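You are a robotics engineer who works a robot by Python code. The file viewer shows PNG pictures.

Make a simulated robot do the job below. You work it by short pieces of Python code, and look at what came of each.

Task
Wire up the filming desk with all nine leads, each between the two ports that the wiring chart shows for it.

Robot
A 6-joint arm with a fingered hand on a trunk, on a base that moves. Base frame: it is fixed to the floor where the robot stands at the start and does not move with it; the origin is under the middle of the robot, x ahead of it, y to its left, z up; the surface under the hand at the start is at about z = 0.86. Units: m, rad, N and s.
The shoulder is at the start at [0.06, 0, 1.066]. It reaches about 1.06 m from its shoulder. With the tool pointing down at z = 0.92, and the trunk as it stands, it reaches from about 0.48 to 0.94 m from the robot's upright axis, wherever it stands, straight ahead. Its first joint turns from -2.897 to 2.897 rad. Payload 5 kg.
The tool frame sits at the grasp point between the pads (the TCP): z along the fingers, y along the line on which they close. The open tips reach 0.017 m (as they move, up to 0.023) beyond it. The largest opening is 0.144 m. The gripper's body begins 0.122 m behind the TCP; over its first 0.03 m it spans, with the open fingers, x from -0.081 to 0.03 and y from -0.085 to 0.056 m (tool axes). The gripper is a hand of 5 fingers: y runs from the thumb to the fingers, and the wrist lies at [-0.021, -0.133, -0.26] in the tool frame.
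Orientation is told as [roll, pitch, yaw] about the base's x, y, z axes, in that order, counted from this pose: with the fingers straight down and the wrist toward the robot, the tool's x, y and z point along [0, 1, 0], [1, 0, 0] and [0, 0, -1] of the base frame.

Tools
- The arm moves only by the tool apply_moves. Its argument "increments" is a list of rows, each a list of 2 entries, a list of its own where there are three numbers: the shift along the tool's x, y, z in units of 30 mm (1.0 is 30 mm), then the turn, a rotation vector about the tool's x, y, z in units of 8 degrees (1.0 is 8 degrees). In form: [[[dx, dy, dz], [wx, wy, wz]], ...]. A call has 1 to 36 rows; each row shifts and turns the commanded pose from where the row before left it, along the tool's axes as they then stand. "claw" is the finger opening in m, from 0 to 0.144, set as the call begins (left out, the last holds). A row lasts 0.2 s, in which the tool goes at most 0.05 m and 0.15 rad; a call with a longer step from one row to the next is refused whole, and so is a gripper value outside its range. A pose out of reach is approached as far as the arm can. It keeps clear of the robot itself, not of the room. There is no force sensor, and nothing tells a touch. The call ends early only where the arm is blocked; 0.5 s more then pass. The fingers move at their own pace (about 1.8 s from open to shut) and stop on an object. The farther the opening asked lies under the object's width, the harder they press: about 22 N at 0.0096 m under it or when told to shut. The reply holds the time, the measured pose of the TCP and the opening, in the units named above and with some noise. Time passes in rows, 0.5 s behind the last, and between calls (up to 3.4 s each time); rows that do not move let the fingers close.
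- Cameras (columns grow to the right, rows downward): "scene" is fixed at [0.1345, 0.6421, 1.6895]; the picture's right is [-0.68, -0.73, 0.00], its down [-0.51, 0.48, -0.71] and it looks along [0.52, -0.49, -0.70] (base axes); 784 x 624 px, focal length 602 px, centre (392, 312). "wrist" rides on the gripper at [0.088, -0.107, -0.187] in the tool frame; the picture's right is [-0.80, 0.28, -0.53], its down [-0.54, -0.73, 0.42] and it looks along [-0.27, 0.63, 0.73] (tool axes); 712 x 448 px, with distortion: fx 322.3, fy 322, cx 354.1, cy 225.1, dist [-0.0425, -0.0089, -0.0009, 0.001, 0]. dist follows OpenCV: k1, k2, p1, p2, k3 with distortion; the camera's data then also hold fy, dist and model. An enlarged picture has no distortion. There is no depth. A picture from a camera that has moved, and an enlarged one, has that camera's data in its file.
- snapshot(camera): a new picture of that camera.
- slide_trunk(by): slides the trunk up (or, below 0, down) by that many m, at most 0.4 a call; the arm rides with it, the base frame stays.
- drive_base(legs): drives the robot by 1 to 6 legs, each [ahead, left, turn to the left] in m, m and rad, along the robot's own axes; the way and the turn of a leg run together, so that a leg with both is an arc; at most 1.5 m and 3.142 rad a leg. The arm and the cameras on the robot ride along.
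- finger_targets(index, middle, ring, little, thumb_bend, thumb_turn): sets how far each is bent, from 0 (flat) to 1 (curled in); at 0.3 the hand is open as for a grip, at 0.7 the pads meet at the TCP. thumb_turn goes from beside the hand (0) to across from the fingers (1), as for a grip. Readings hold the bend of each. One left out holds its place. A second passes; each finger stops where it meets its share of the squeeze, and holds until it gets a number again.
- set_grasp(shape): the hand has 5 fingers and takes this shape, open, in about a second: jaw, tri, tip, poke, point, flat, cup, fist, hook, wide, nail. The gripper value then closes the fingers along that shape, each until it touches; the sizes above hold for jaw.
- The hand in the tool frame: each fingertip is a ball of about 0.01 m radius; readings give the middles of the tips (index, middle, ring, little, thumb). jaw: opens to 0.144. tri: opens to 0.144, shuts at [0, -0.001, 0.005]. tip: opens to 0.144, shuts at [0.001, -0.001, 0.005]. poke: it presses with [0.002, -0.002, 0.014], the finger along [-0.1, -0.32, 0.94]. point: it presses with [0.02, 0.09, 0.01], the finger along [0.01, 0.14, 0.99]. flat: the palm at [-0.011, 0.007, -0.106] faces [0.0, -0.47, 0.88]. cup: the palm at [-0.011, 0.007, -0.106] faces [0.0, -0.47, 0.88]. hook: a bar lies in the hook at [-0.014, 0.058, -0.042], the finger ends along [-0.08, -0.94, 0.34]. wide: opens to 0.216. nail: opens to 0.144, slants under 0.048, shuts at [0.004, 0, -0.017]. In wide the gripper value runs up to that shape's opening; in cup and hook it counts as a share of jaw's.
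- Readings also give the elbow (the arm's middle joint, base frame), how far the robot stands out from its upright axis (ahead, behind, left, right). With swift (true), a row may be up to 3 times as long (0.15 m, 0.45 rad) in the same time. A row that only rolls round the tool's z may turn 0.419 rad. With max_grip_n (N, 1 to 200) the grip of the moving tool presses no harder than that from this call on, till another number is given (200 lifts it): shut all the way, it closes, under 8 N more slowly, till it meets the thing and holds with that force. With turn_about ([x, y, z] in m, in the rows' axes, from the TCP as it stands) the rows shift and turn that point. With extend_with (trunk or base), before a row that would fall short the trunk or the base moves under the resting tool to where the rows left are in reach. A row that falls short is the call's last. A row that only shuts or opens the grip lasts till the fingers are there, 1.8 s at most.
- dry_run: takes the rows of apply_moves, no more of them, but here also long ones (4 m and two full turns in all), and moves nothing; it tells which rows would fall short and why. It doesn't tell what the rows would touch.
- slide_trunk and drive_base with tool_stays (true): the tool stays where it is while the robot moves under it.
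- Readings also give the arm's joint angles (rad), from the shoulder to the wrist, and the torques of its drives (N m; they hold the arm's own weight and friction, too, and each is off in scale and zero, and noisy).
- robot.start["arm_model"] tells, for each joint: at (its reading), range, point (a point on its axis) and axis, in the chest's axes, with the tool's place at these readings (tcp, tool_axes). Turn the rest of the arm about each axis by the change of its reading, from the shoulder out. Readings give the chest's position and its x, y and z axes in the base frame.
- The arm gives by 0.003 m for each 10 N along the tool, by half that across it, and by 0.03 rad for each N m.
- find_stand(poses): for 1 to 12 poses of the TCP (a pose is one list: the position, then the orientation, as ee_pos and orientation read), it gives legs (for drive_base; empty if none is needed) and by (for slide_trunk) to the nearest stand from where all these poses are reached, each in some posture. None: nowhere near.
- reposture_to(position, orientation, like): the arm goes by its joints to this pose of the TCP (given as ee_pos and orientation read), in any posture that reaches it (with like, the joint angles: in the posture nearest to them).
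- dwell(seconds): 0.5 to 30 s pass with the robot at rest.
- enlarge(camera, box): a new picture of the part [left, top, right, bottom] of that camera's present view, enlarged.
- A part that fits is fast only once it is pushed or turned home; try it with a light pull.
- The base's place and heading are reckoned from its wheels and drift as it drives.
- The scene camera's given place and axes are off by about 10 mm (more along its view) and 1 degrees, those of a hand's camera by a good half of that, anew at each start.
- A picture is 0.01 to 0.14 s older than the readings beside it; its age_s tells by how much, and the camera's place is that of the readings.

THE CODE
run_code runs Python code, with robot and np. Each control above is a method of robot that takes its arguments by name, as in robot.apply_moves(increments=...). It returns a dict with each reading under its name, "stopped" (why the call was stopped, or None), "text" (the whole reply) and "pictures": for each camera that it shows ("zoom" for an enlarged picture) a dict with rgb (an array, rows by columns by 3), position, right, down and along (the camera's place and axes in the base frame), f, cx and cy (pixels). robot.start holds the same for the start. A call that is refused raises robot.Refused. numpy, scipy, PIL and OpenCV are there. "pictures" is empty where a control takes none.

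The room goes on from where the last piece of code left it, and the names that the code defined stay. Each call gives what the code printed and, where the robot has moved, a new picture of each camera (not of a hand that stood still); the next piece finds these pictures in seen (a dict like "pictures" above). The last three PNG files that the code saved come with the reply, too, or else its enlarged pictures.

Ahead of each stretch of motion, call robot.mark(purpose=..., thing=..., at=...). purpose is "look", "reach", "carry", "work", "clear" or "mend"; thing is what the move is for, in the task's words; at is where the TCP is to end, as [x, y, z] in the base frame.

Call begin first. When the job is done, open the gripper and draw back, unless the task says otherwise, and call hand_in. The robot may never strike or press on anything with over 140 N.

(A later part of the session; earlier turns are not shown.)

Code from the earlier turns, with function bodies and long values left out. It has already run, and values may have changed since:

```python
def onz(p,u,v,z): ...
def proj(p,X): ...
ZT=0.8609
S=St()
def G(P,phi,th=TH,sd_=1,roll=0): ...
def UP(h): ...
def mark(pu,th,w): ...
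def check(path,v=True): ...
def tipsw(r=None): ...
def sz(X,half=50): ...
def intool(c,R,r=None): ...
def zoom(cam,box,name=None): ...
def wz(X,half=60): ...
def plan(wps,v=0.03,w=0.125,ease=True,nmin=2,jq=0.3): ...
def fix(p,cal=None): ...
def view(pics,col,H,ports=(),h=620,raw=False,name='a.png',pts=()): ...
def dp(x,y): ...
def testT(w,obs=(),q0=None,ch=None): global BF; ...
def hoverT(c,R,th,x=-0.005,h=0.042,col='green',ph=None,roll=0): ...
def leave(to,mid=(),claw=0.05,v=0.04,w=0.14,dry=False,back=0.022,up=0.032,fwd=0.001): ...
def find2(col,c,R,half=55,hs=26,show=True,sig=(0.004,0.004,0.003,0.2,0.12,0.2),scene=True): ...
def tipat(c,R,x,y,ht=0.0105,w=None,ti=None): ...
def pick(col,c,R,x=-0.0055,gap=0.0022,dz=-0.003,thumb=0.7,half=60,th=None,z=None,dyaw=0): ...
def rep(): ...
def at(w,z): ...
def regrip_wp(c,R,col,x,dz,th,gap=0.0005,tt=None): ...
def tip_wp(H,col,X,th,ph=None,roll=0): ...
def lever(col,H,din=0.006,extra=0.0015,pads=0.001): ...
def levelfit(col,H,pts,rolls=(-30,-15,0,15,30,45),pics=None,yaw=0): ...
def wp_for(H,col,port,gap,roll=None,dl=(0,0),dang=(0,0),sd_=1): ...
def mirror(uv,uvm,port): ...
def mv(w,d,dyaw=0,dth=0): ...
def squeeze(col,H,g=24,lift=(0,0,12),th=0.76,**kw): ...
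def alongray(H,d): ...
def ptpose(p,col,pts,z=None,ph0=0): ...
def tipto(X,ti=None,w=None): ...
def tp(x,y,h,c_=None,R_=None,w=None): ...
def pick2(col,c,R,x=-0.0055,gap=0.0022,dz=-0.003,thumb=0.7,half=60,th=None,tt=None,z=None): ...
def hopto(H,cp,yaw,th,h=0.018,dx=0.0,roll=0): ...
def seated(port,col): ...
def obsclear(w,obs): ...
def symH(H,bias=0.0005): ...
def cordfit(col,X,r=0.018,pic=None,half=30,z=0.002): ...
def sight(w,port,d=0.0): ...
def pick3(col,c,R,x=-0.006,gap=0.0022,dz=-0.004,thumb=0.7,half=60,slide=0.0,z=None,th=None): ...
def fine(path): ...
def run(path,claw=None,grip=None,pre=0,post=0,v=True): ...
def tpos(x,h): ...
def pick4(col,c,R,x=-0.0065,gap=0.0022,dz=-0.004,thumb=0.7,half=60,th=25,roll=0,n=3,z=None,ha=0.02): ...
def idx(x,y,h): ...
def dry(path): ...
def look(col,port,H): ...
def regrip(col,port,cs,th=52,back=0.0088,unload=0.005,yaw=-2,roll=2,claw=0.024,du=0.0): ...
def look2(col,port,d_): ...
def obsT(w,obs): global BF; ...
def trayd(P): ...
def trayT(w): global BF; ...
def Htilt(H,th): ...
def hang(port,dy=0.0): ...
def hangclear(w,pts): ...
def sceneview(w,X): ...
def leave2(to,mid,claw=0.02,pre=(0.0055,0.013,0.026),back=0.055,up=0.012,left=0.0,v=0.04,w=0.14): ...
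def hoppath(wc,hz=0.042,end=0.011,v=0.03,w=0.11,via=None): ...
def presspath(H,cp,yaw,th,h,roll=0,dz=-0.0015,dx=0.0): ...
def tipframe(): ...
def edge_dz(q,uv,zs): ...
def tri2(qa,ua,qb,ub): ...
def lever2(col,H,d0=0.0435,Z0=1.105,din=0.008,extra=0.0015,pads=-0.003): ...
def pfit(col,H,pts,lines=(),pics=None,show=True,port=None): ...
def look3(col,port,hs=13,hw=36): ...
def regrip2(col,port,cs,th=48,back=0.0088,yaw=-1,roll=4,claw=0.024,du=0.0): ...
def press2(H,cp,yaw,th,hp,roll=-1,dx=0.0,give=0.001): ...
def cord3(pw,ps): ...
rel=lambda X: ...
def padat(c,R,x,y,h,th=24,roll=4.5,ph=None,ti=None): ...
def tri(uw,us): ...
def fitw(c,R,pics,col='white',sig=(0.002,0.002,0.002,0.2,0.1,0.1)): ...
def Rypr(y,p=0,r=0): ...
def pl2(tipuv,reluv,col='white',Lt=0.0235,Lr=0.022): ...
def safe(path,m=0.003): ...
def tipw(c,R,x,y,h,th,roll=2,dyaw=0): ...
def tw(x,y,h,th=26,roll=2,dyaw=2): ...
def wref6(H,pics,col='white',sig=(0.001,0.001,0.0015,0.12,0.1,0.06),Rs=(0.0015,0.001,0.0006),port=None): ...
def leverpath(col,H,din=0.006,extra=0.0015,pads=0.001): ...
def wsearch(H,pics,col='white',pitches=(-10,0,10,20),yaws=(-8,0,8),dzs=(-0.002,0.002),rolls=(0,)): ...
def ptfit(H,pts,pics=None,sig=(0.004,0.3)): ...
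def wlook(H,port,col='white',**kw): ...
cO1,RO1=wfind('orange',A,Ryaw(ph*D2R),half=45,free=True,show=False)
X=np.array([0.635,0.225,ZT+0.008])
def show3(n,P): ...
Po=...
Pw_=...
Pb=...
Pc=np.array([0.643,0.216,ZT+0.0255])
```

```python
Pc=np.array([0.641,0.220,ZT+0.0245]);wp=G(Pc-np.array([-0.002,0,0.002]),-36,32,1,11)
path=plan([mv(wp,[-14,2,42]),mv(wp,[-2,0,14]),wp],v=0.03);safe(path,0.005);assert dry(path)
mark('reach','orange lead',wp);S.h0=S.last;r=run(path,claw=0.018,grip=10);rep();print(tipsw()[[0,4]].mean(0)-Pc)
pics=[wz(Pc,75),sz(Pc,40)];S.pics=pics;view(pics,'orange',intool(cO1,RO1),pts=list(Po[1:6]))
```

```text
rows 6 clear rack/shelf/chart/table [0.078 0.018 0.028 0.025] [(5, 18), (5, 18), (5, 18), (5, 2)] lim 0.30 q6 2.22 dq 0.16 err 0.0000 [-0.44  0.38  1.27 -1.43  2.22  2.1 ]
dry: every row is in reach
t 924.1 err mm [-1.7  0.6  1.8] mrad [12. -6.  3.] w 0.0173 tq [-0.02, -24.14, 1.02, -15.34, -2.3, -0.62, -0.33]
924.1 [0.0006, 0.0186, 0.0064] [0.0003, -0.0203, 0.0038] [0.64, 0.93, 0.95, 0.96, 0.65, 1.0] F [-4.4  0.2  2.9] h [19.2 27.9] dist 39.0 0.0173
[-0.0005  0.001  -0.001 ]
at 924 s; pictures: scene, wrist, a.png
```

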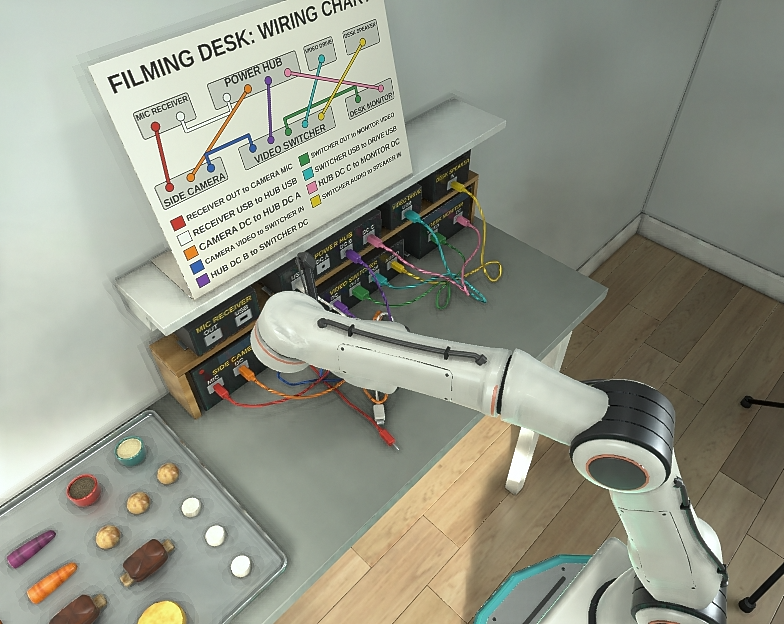

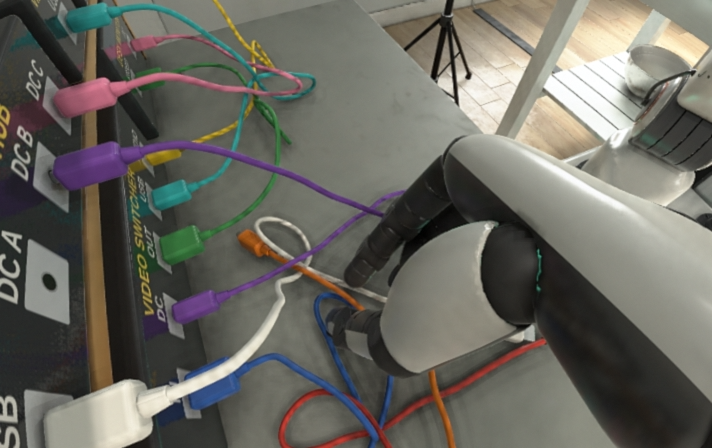

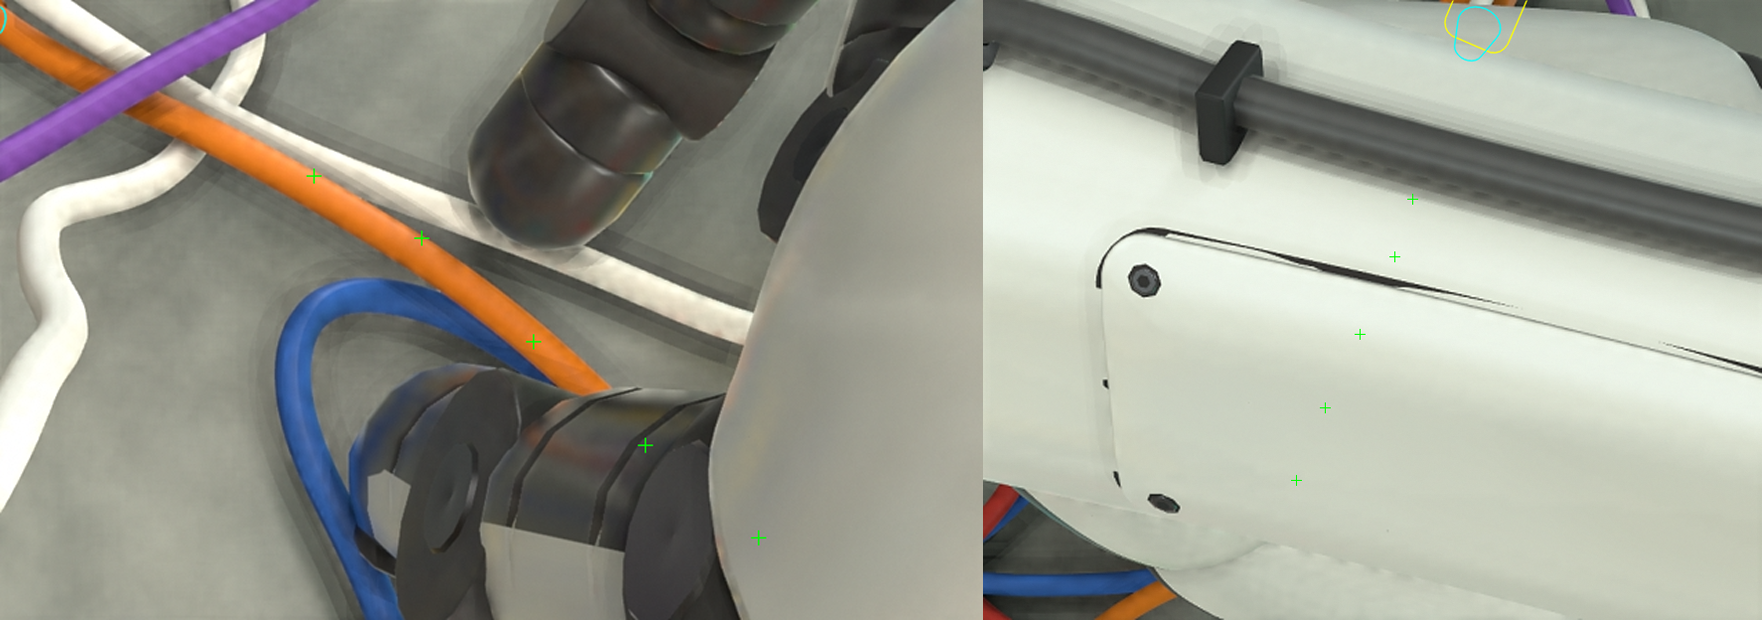

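```python
w1=mv(S.w,[0.3,-0.5,1.5]);r=run([w1,w1],claw=0,grip=14);rep()
pics=[wz(Pc,60)];view(pics,'orange',intool(cO1,RO1),raw=True)
```

```text
t 924.9 err mm [-1.7 -0.2  1. ] mrad [12. -6.  3.] w 0.0 tq [-0.12, -23.39, 1.07, -15.96, -2.5, -0.66, -0.25]
924.9 [0.0016, 0.0106, 0.0069] [-0.0003, -0.0135, 0.0049] [0.67, 0.93, 0.95, 0.96, 0.69, 1.0] F [-4.1  0.   3.3] h [21.4 26.2] dist 24.3 0.0
at 926 s; pictures: scene, wrist, a.png
```

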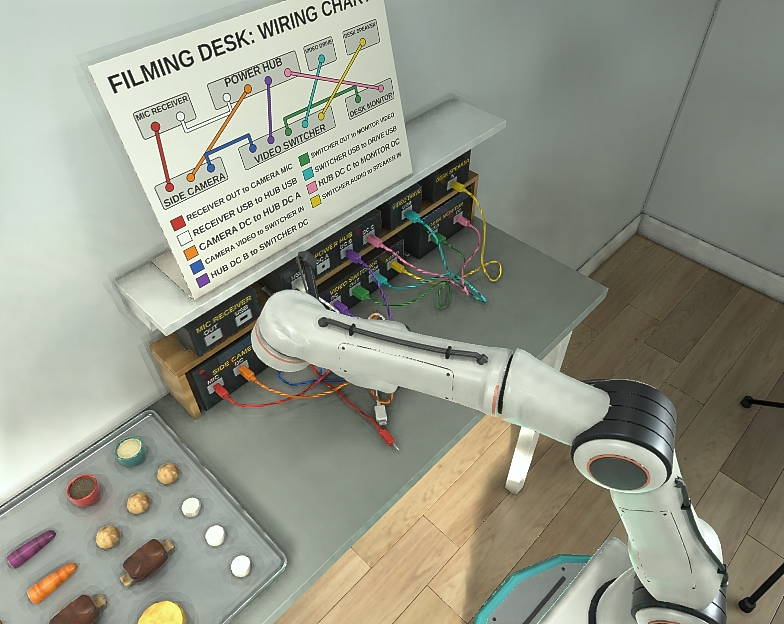

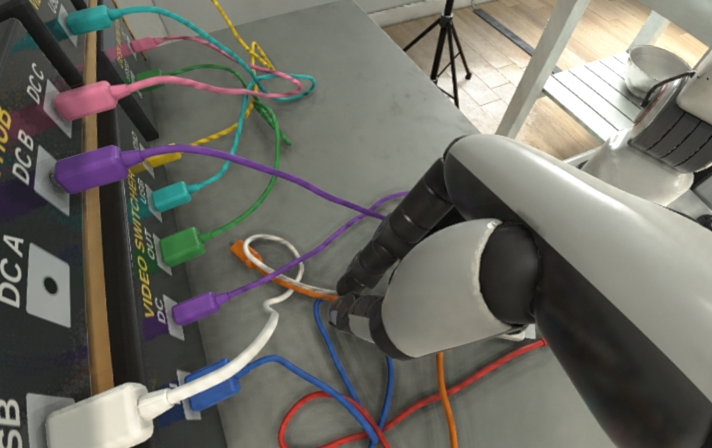

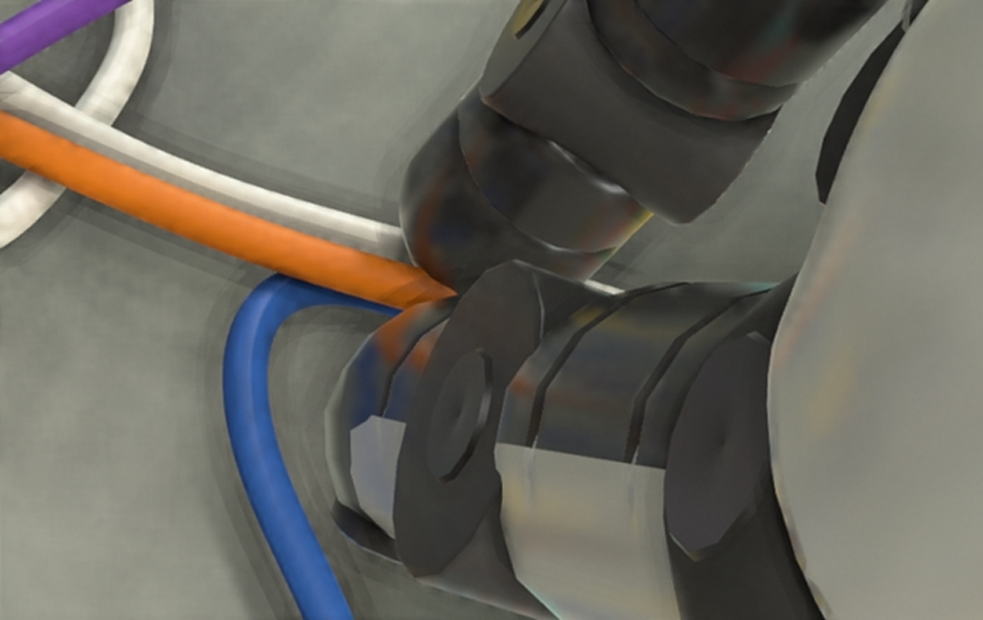

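```python
w0=S.w.copy();wps=[mv(w0,[-26,20,4]),mv(w0,[-54,43,18],dth=-3),mv(w0,[-76,62,36],dth=-6)]
path=plan(wps,v=0.014);safe(path,0.005);assert dry(path);mark('carry','orange lead',wps[-1]);S.h0=S.last;r=run(path);rep()
pn=tipsw()[[0,4]].mean(0);X=pn+np.array([0.04,-0.035,-0.025]);view([wz(X,110),sz(pn,70)],'orange',intool(cO1,RO1),raw=True)
```

```text
rows 10 clear rack/shelf/chart/table [0.082 0.023 0.033 0.027] [(0, 18), (0, 18), (0, 18), (0, 2)] lim 0.32 q6 2.23 dq 0.06 err 0.0000 [-0.57  0.29  1.26 -1.55  2.54  1.88]
dry: every row is in reach
t 928.1 err mm [-3.5  0.   0.1] mrad [16. -4.  4.] w 0.0 tq [-0.4, -21.29, 0.44, -15.32, -1.89, -0.69, -0.18]
928.1 [0.002, 0.0065, 0.0057] [0.0007, -0.0138, 0.0051] [0.68, 1.0, 1.0, 1.0, 0.7, 1.0] F [ 1.8  1.1 -3.3] h [58.2 61.6] dist 20.4 0.0
at 928 s; pictures: scene, wrist, a.png
```

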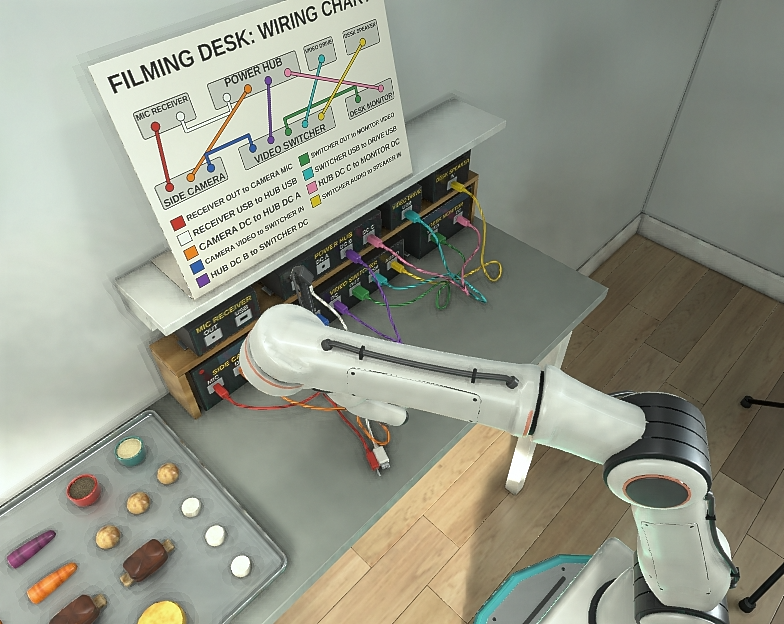

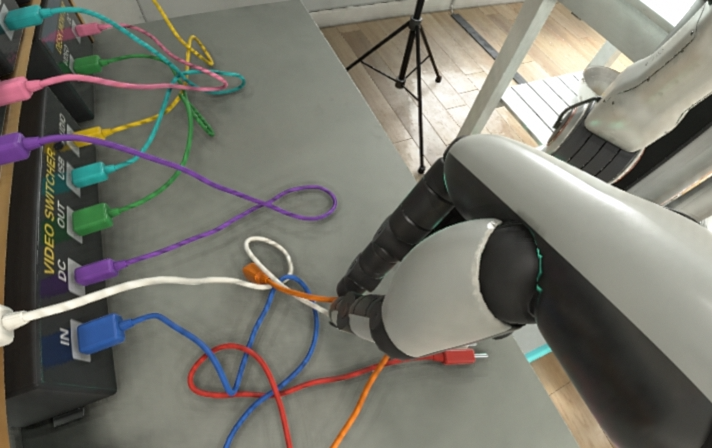

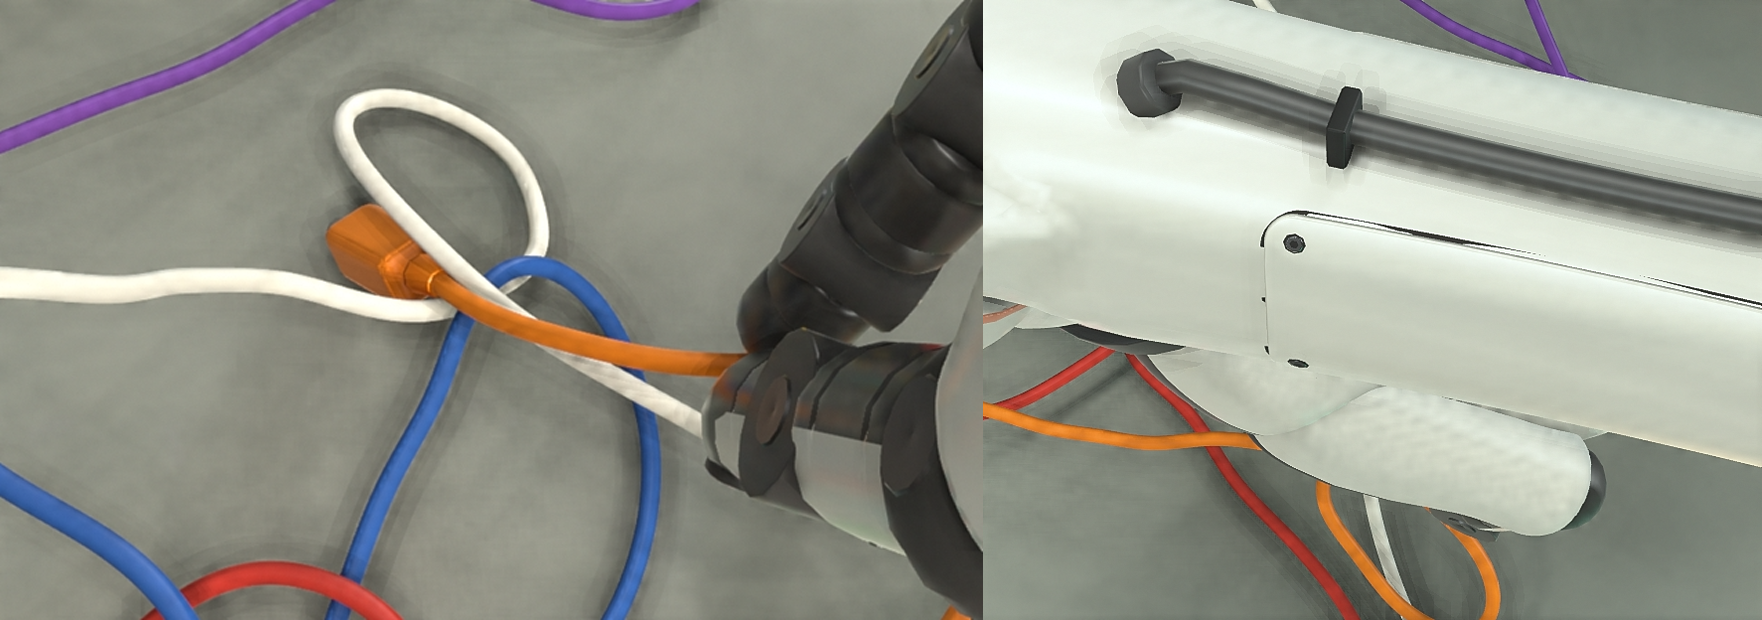

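```python
print(S.w);w0=S.w.copy()
wps=[mv(w0,[8,-5,28]),G([0.585,0.290,0.990],-15,25,1,6),G([0.590,0.310,0.995],25,23,1,3)]
path=plan(wps,v=0.022,w=0.12);safe(path,0.005);assert dry(path);mark('carry','orange lead',wps[-1]);r=run(path);rep()
p=zoom('scene',[290,330,450,490],'a.png')
```

```text
[  0.5673   0.2815   0.9212 -36.      26.       1.      11.    ]
rows 13 clear rack/shelf/chart/table [0.14  0.086 0.089 0.073] [(12, 0), (0, 18), (1, 18), (0, 2)] lim 0.13 q6 1.76 dq 0.14 err 0.0000 [-0.58 -0.02  1.49 -1.25  1.76  1.37]
dry: every row is in reach
t 931.4 err mm [-3.1 -1.3  2.2] mrad [16. -9.  7.] w 0.0 tq [0.54, -16.22, 0.48, -17.08, -2.53, -1.49, -0.22]
931.4 [0.002, 0.0065, 0.0057] [0.0013, -0.0128, 0.0049] [0.68, 1.0, 1.0, 1.0, 0.7, 1.0] F [ 8.1  1.2 -4.6] h [135.3 136.2] dist 19.3 0.0
at 931 s; pictures: scene, wrist, a.png
```

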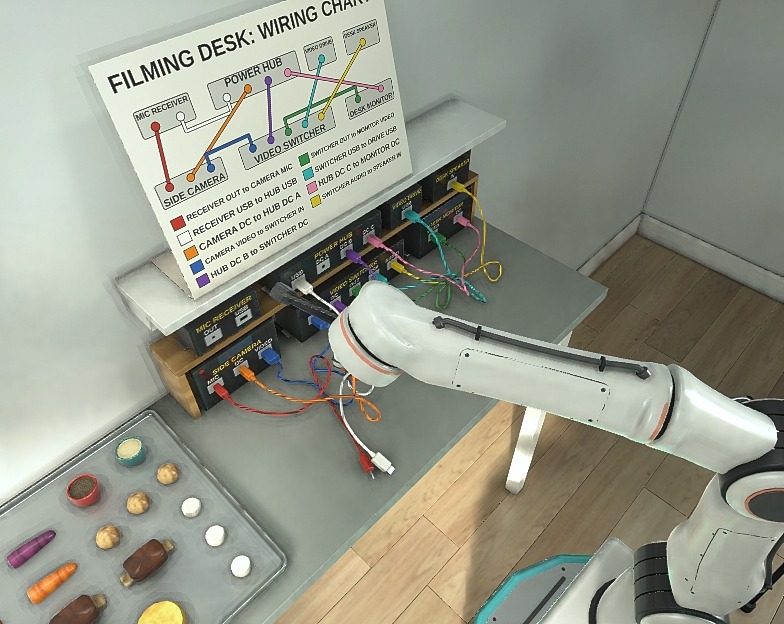

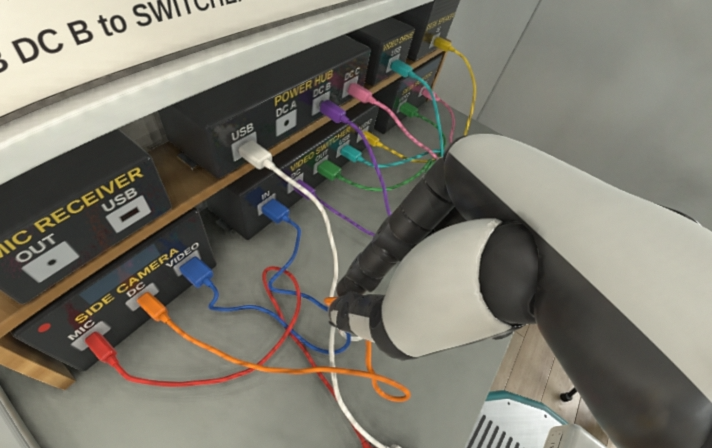

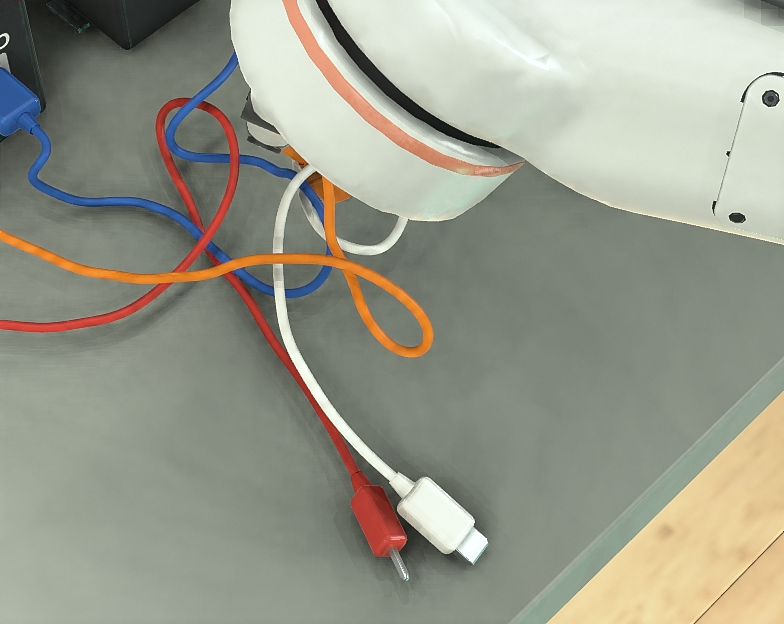

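```python
pics=[zoom('wrist',[240,230,480,448]),zoom('scene',[320,345,400,425])];view(pics,'orange',intool(cO1,RO1),raw=True,h=760)
```

```text
at 931 s; pictures: none, as the robot has not moved
```

View a.png

```text
The path a.png is not an absolute path, it should start with `/`. Maybe you meant /a.png?
```

```python
import os;print(os.getcwd())
pics=[zoom('wrist',[240,230,480,448]),zoom('scene',[320,345,400,425])];view(pics,'orange',intool(cO1,RO1),raw=True,h=760,name='d.png')
```

```text
/workdir/runs/start0
at 931 s; pictures: none, as the robot has not moved
```

View /workdir/runs/start0/d.png

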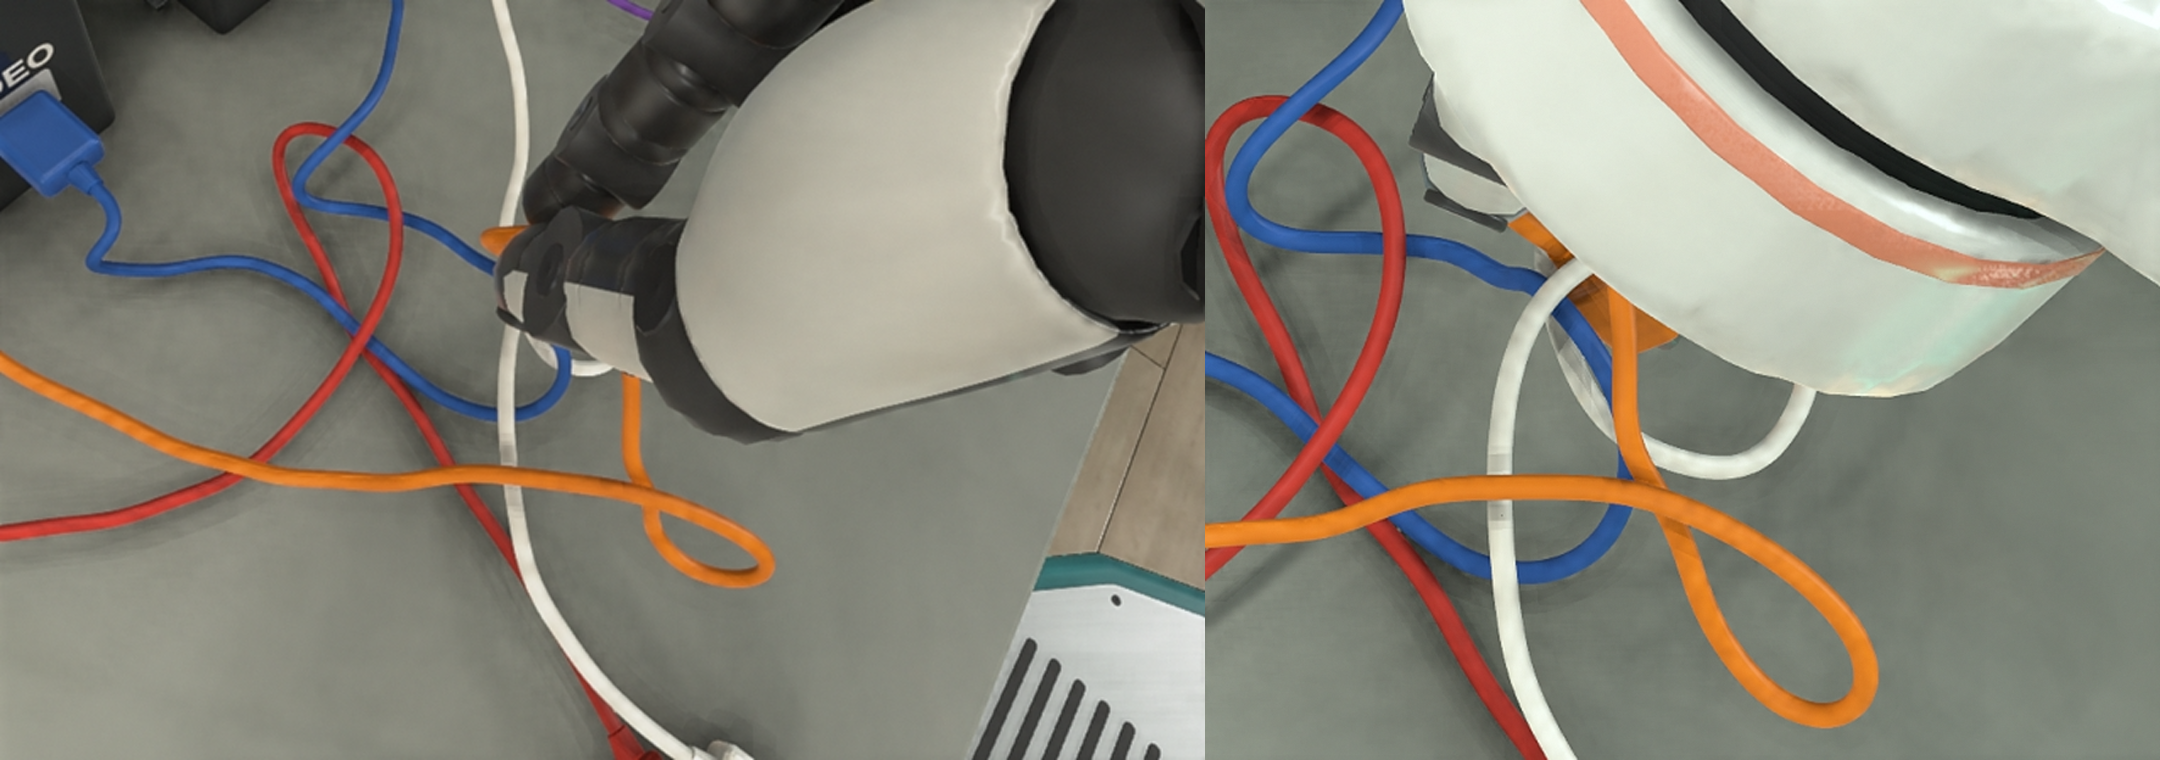

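```python
def cord3b(pw,ps,hmax=0.17):
    Pw,Ps=fix(S.pics[0]),fix(S.pics[1]);L=np.array([dp(*u)[1] for u in ps]);L=np.vstack([np.linspace(a,b,40) for a,b in zip(L[:-1],L[1:])]);out=[];ee=[]
    for u in pw:
        uv=dp(*u)[1];X=np.array([onz(Pw,uv[0],uv[1],ZT+h) for h in np.arange(0,hmax,0.0005)]);U=np.array([proj(Ps,x) for x in X])
        d=np.linalg.norm(U[:,None]-L[None],axis=2).min(1);out.append(X[d.argmin()]);ee.append(int(d.min()))
    print('px',ee);return np.array(out)
show3('white W1 strand',cord3b([(510,340),(506,400),(510,470),(522,560),(560,640),(640,720)],[(1590,265),(1545,300),(1510,370),(1498,470),(1505,600),(1530,700),(1565,758)]))
show3('white low',cord3b([(540,350),(565,370),(600,368)],[(1555,330),(1580,395),(1640,450),(1720,470),(1780,445),(1805,395)]))
show3('orange down',cord3b([(631,385),(633,450),(650,520),(680,565),(740,580),(765,560)],[(1622,295),(1628,420),(1660,500),(1700,610),(1750,690),(1830,718),(1868,680),(1850,625)]))
show3('orange top',cord3b([(200,455),(350,482),(480,475),(600,487),(700,515)],[(1210,535),(1330,525),(1420,492),(1550,487),(1680,505),(1790,565),(1850,625)]))
pn=tipsw()[[0,4]].mean(0);print('pinch',pn,pn[2]-ZT)
q=fix(S.pics[1])
for nm,u in[('relief',(1580,278)),('body end',(1660,335))]:
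    print(nm,[(onz(q,*dp(*u)[1],ZT+h).round(3)[:2].tolist(),h) for h in(0.05,0.07,0.09)])
```

```text
px [0, 0, 0, 2, 4, 0]
white W1 strand [(0.588, 0.314, 74), (0.579, 0.325, 70), (0.568, 0.335, 64), (0.552, 0.345, 43), (0.535, 0.357, 75), (0.521, 0.368, 142)]
px [2, 0, 0]
white low [(0.582, 0.307, 62), (0.573, 0.306, 62), (0.568, 0.293, 44)]
px [0, 0, 0, 0, 0, 0]
orange down [(0.556, 0.316, 113), (0.547, 0.322, 99), (0.532, 0.313, 34), (0.524, 0.33, 86), (0.508, 0.315, 60), (0.507, 0.311, 72)]
px [129, 0, 0, 0, 0]
orange top [(0.632, 0.381, 41), (0.595, 0.363, 66), (0.571, 0.345, 84), (0.548, 0.331, 93), (0.527, 0.321, 94)]
pinch [0.5865 0.3107 0.997 ] 0.13574380769836847
relief [([0.608, 0.285], 0.05), ([0.595, 0.294], 0.07), ([0.583, 0.303], 0.09)]
body end [([0.589, 0.283], 0.05), ([0.577, 0.292], 0.07), ([0.565, 0.302], 0.09)]
at 931 s; pictures: none, as the robot has not moved
```

```python
wps=[G([0.603,0.300,0.992],70,22,1,3),G([0.610,0.288,0.990],118,22,1,3)]
path=plan(wps,v=0.022,w=0.13);safe(path,0.005);assert dry(path);mark('carry','orange lead',wps[-1]);r=run(path);rep()
pics=[zoom('wrist',[200,200,520,448]),zoom('scene',[305,325,415,435])];view(pics,'orange',intool(cO1,RO1),raw=True,h=680)
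```

```text
rows 15 clear rack/shelf/chart/table [0.052 0.028 0.045 0.137] [(14, 15), (14, 16), (14, 4), (14, 2)] lim 0.93 q6 1.10 dq 0.22 err 0.0000 [ 0.05  0.11  1.34  0.16  1.5  -0.84]
dry: every row is in reach
t 934.7 err mm [-1.8 -1.5  3. ] mrad [19. -7.  5.] w 0.0 tq [-0.17, -20.14, 0.97, -18.85, 2.3, 0.04, -0.18]
934.7 [0.002, 0.0065, 0.0057] [0.0013, -0.0128, 0.0049] [0.68, 1.0, 1.0, 1.0, 0.7, 1.0] F [ 7.5 12.4  5.2] h [131.2 131.6] dist 19.3 0.0
at 935 s; pictures: scene, wrist, a.png
```

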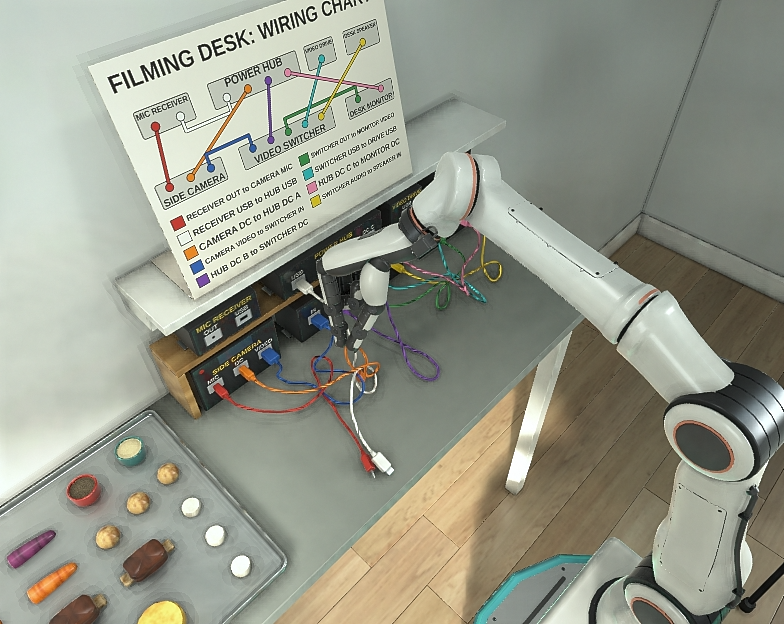

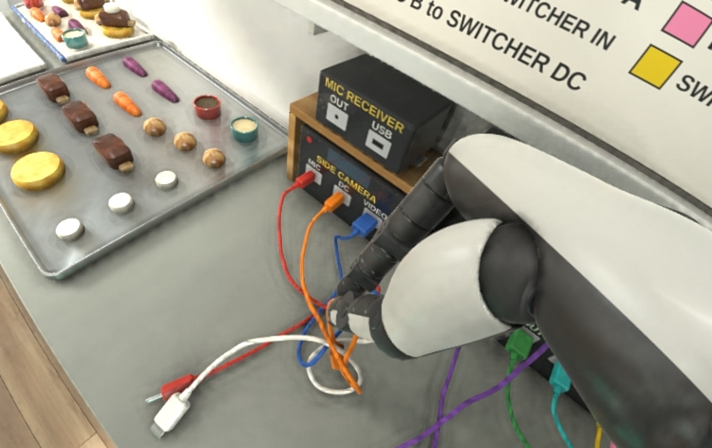

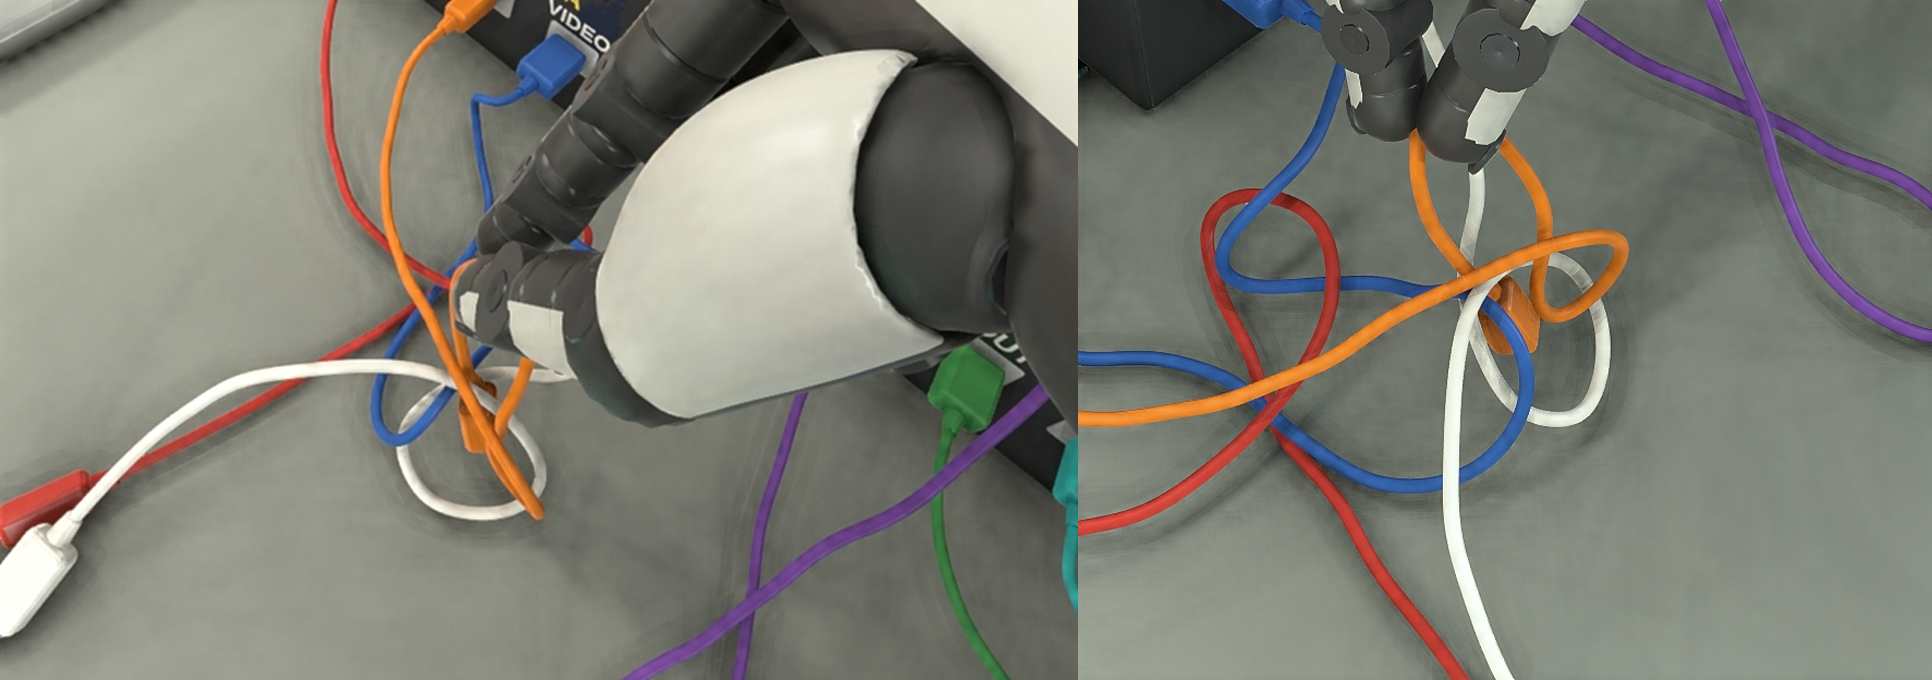

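```python
X,e_=tri((478,440),(1513,345));print('body end',X,X[2]-ZT,e_);Xn=X+UP(0.02)
pics=[wz(Xn,52),sz(Xn,27)];view(pics,'orange',intool(cO1,RO1),raw=True,h=660)
```

```text
body end [0.5993 0.2673 0.8857] 0.024495098289776807 0.3825266565947339
at 935 s; pictures: a.png
```

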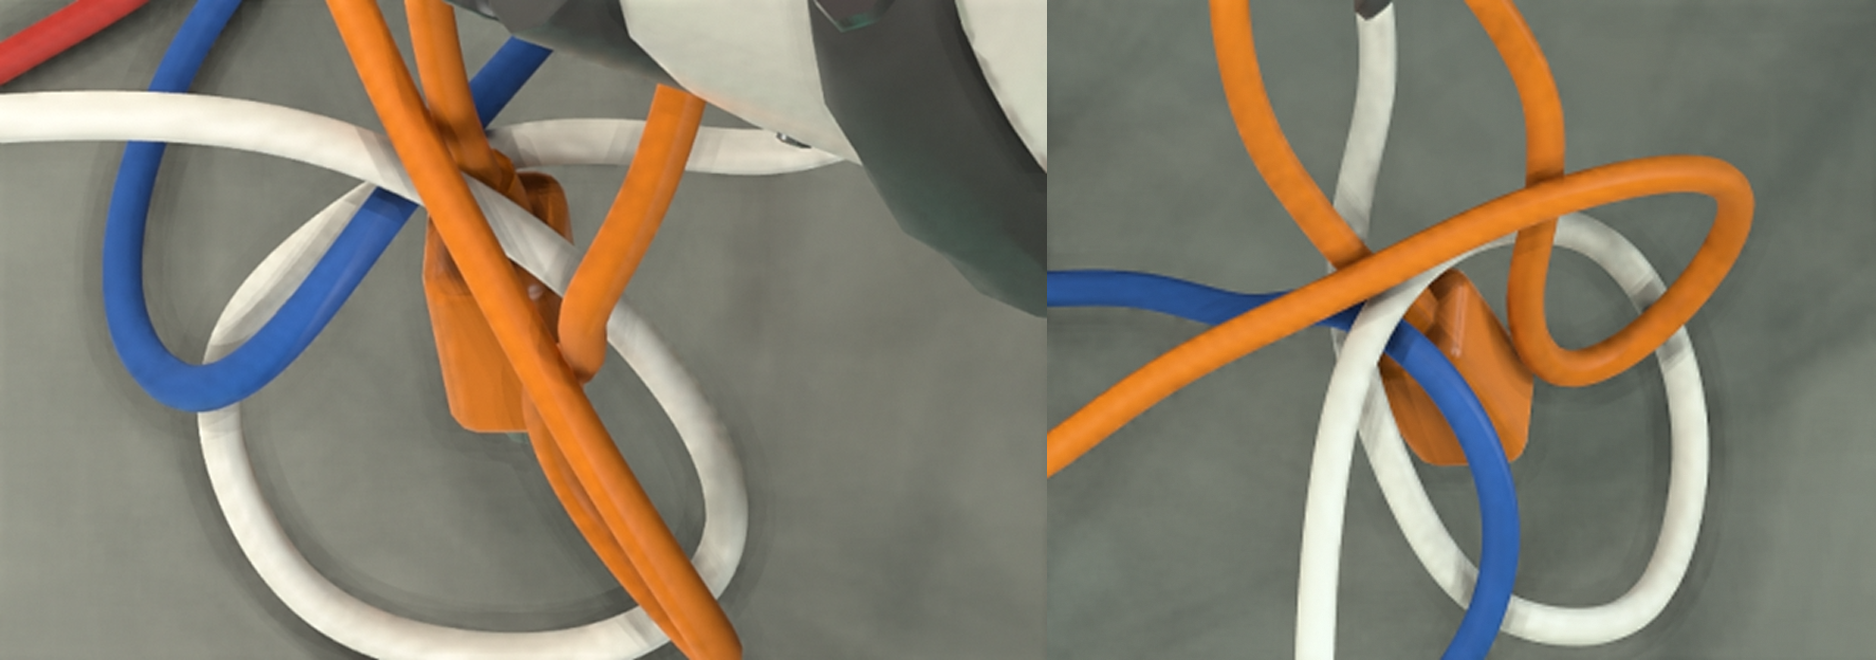

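```python
wps=[G([0.620,0.255,0.990],112,20,1,3),G([0.624,0.215,0.998],106,19,1,3)]
path=plan(wps,v=0.02);safe(path,0.005);assert dry(path);mark('mend','orange lead',wps[-1]);r=run(path);rep()
Xn=np.array([0.61,0.25,ZT+0.05]);pics=[wz(Xn,100),sz(Xn,50)];view(pics,'orange',intool(cO1,RO1),raw=True,h=660)
```

```text
rows 6 clear rack/shelf/chart/table [0.051 0.02  0.035 0.137] [(1, 16), (5, 16), (5, 4), (0, 2)] lim 1.20 q6 1.43 dq 0.04 err 0.0000 [ 0.14  0.07  1.36  0.1   1.43 -0.72]
dry: every row is in reach
t 936.4 err mm [-4.1 -1.8  2.8] mrad [12.  3.  5.] w 0.0 tq [-0.42, -18.93, 0.92, -18.35, 1.77, -0.41, -0.11]
936.4 [0.002, 0.0065, 0.0057] [0.0013, -0.0128, 0.0049] [0.68, 1.0, 1.0, 1.0, 0.7, 1.0] F [ 9.9 11.2  2.6] h [138.9 139.6] dist 19.3 0.0
at 937 s; pictures: scene, wrist, a.png
```

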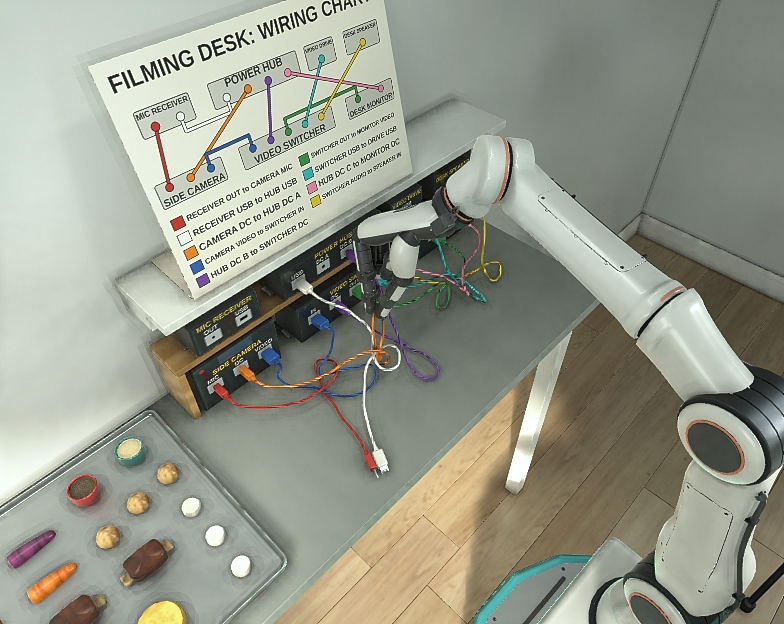

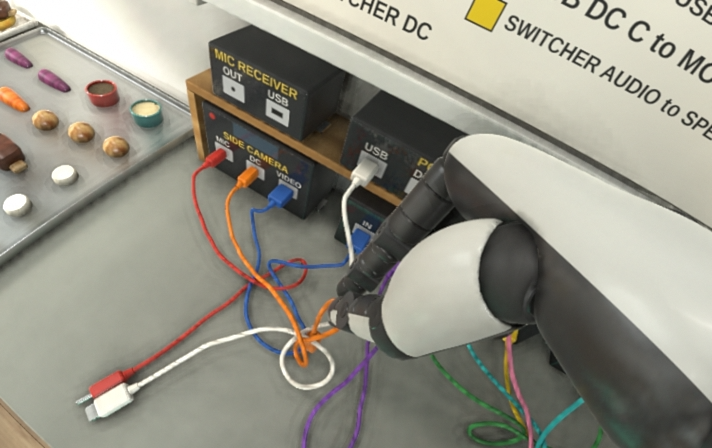

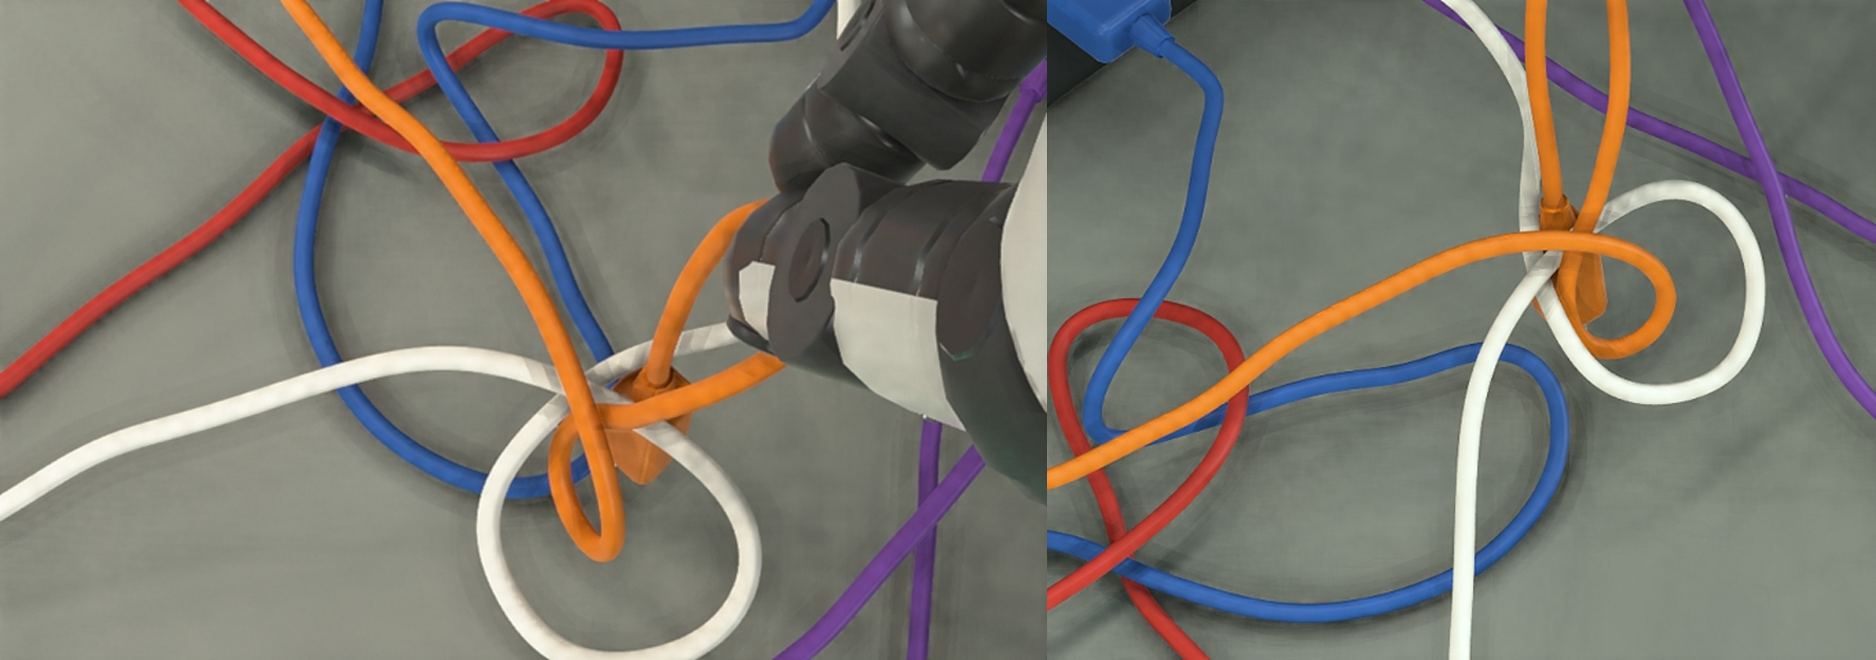

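```python
w0=S.w.copy();wb=G([0.612,0.165,1.055],98,19,1,3)
path=[w0+(wb-w0)*0.5,wb];safe(path,0.005);assert dry(path);mark('mend','orange lead',wb);r=run(path);rep()
Xn=np.array([0.61,0.21,ZT+0.09]);pics=[wz(Xn,120),sz(Xn,62)];view(pics,'orange',intool(cO1,RO1),raw=True,h=660)
```

```text
rows 2 clear rack/shelf/chart/table [0.068 0.023 0.034 0.174] [(0, 11), (0, 16), (0, 16), (0, 2)] lim 1.20 q6 1.49 dq 0.07 err 0.0000 [ 0.23  0.05  1.23 -0.    1.56 -0.65]
dry: every row is in reach
t 937.4 err mm [-3.1 -4.2  1. ] mrad [15. -6.  6.] w 0.0 tq [-0.2, -18.37, 0.77, -18.0, 1.52, -0.66, -0.27]
937.4 [0.002, 0.0065, 0.0057] [0.0013, -0.0128, 0.0049] [0.68, 1.0, 1.0, 1.0, 0.7, 1.0] F [11.3  9.8  2.2] h [194.2 194.7] dist 19.3 0.0
at 938 s; pictures: scene, wrist, a.png
```

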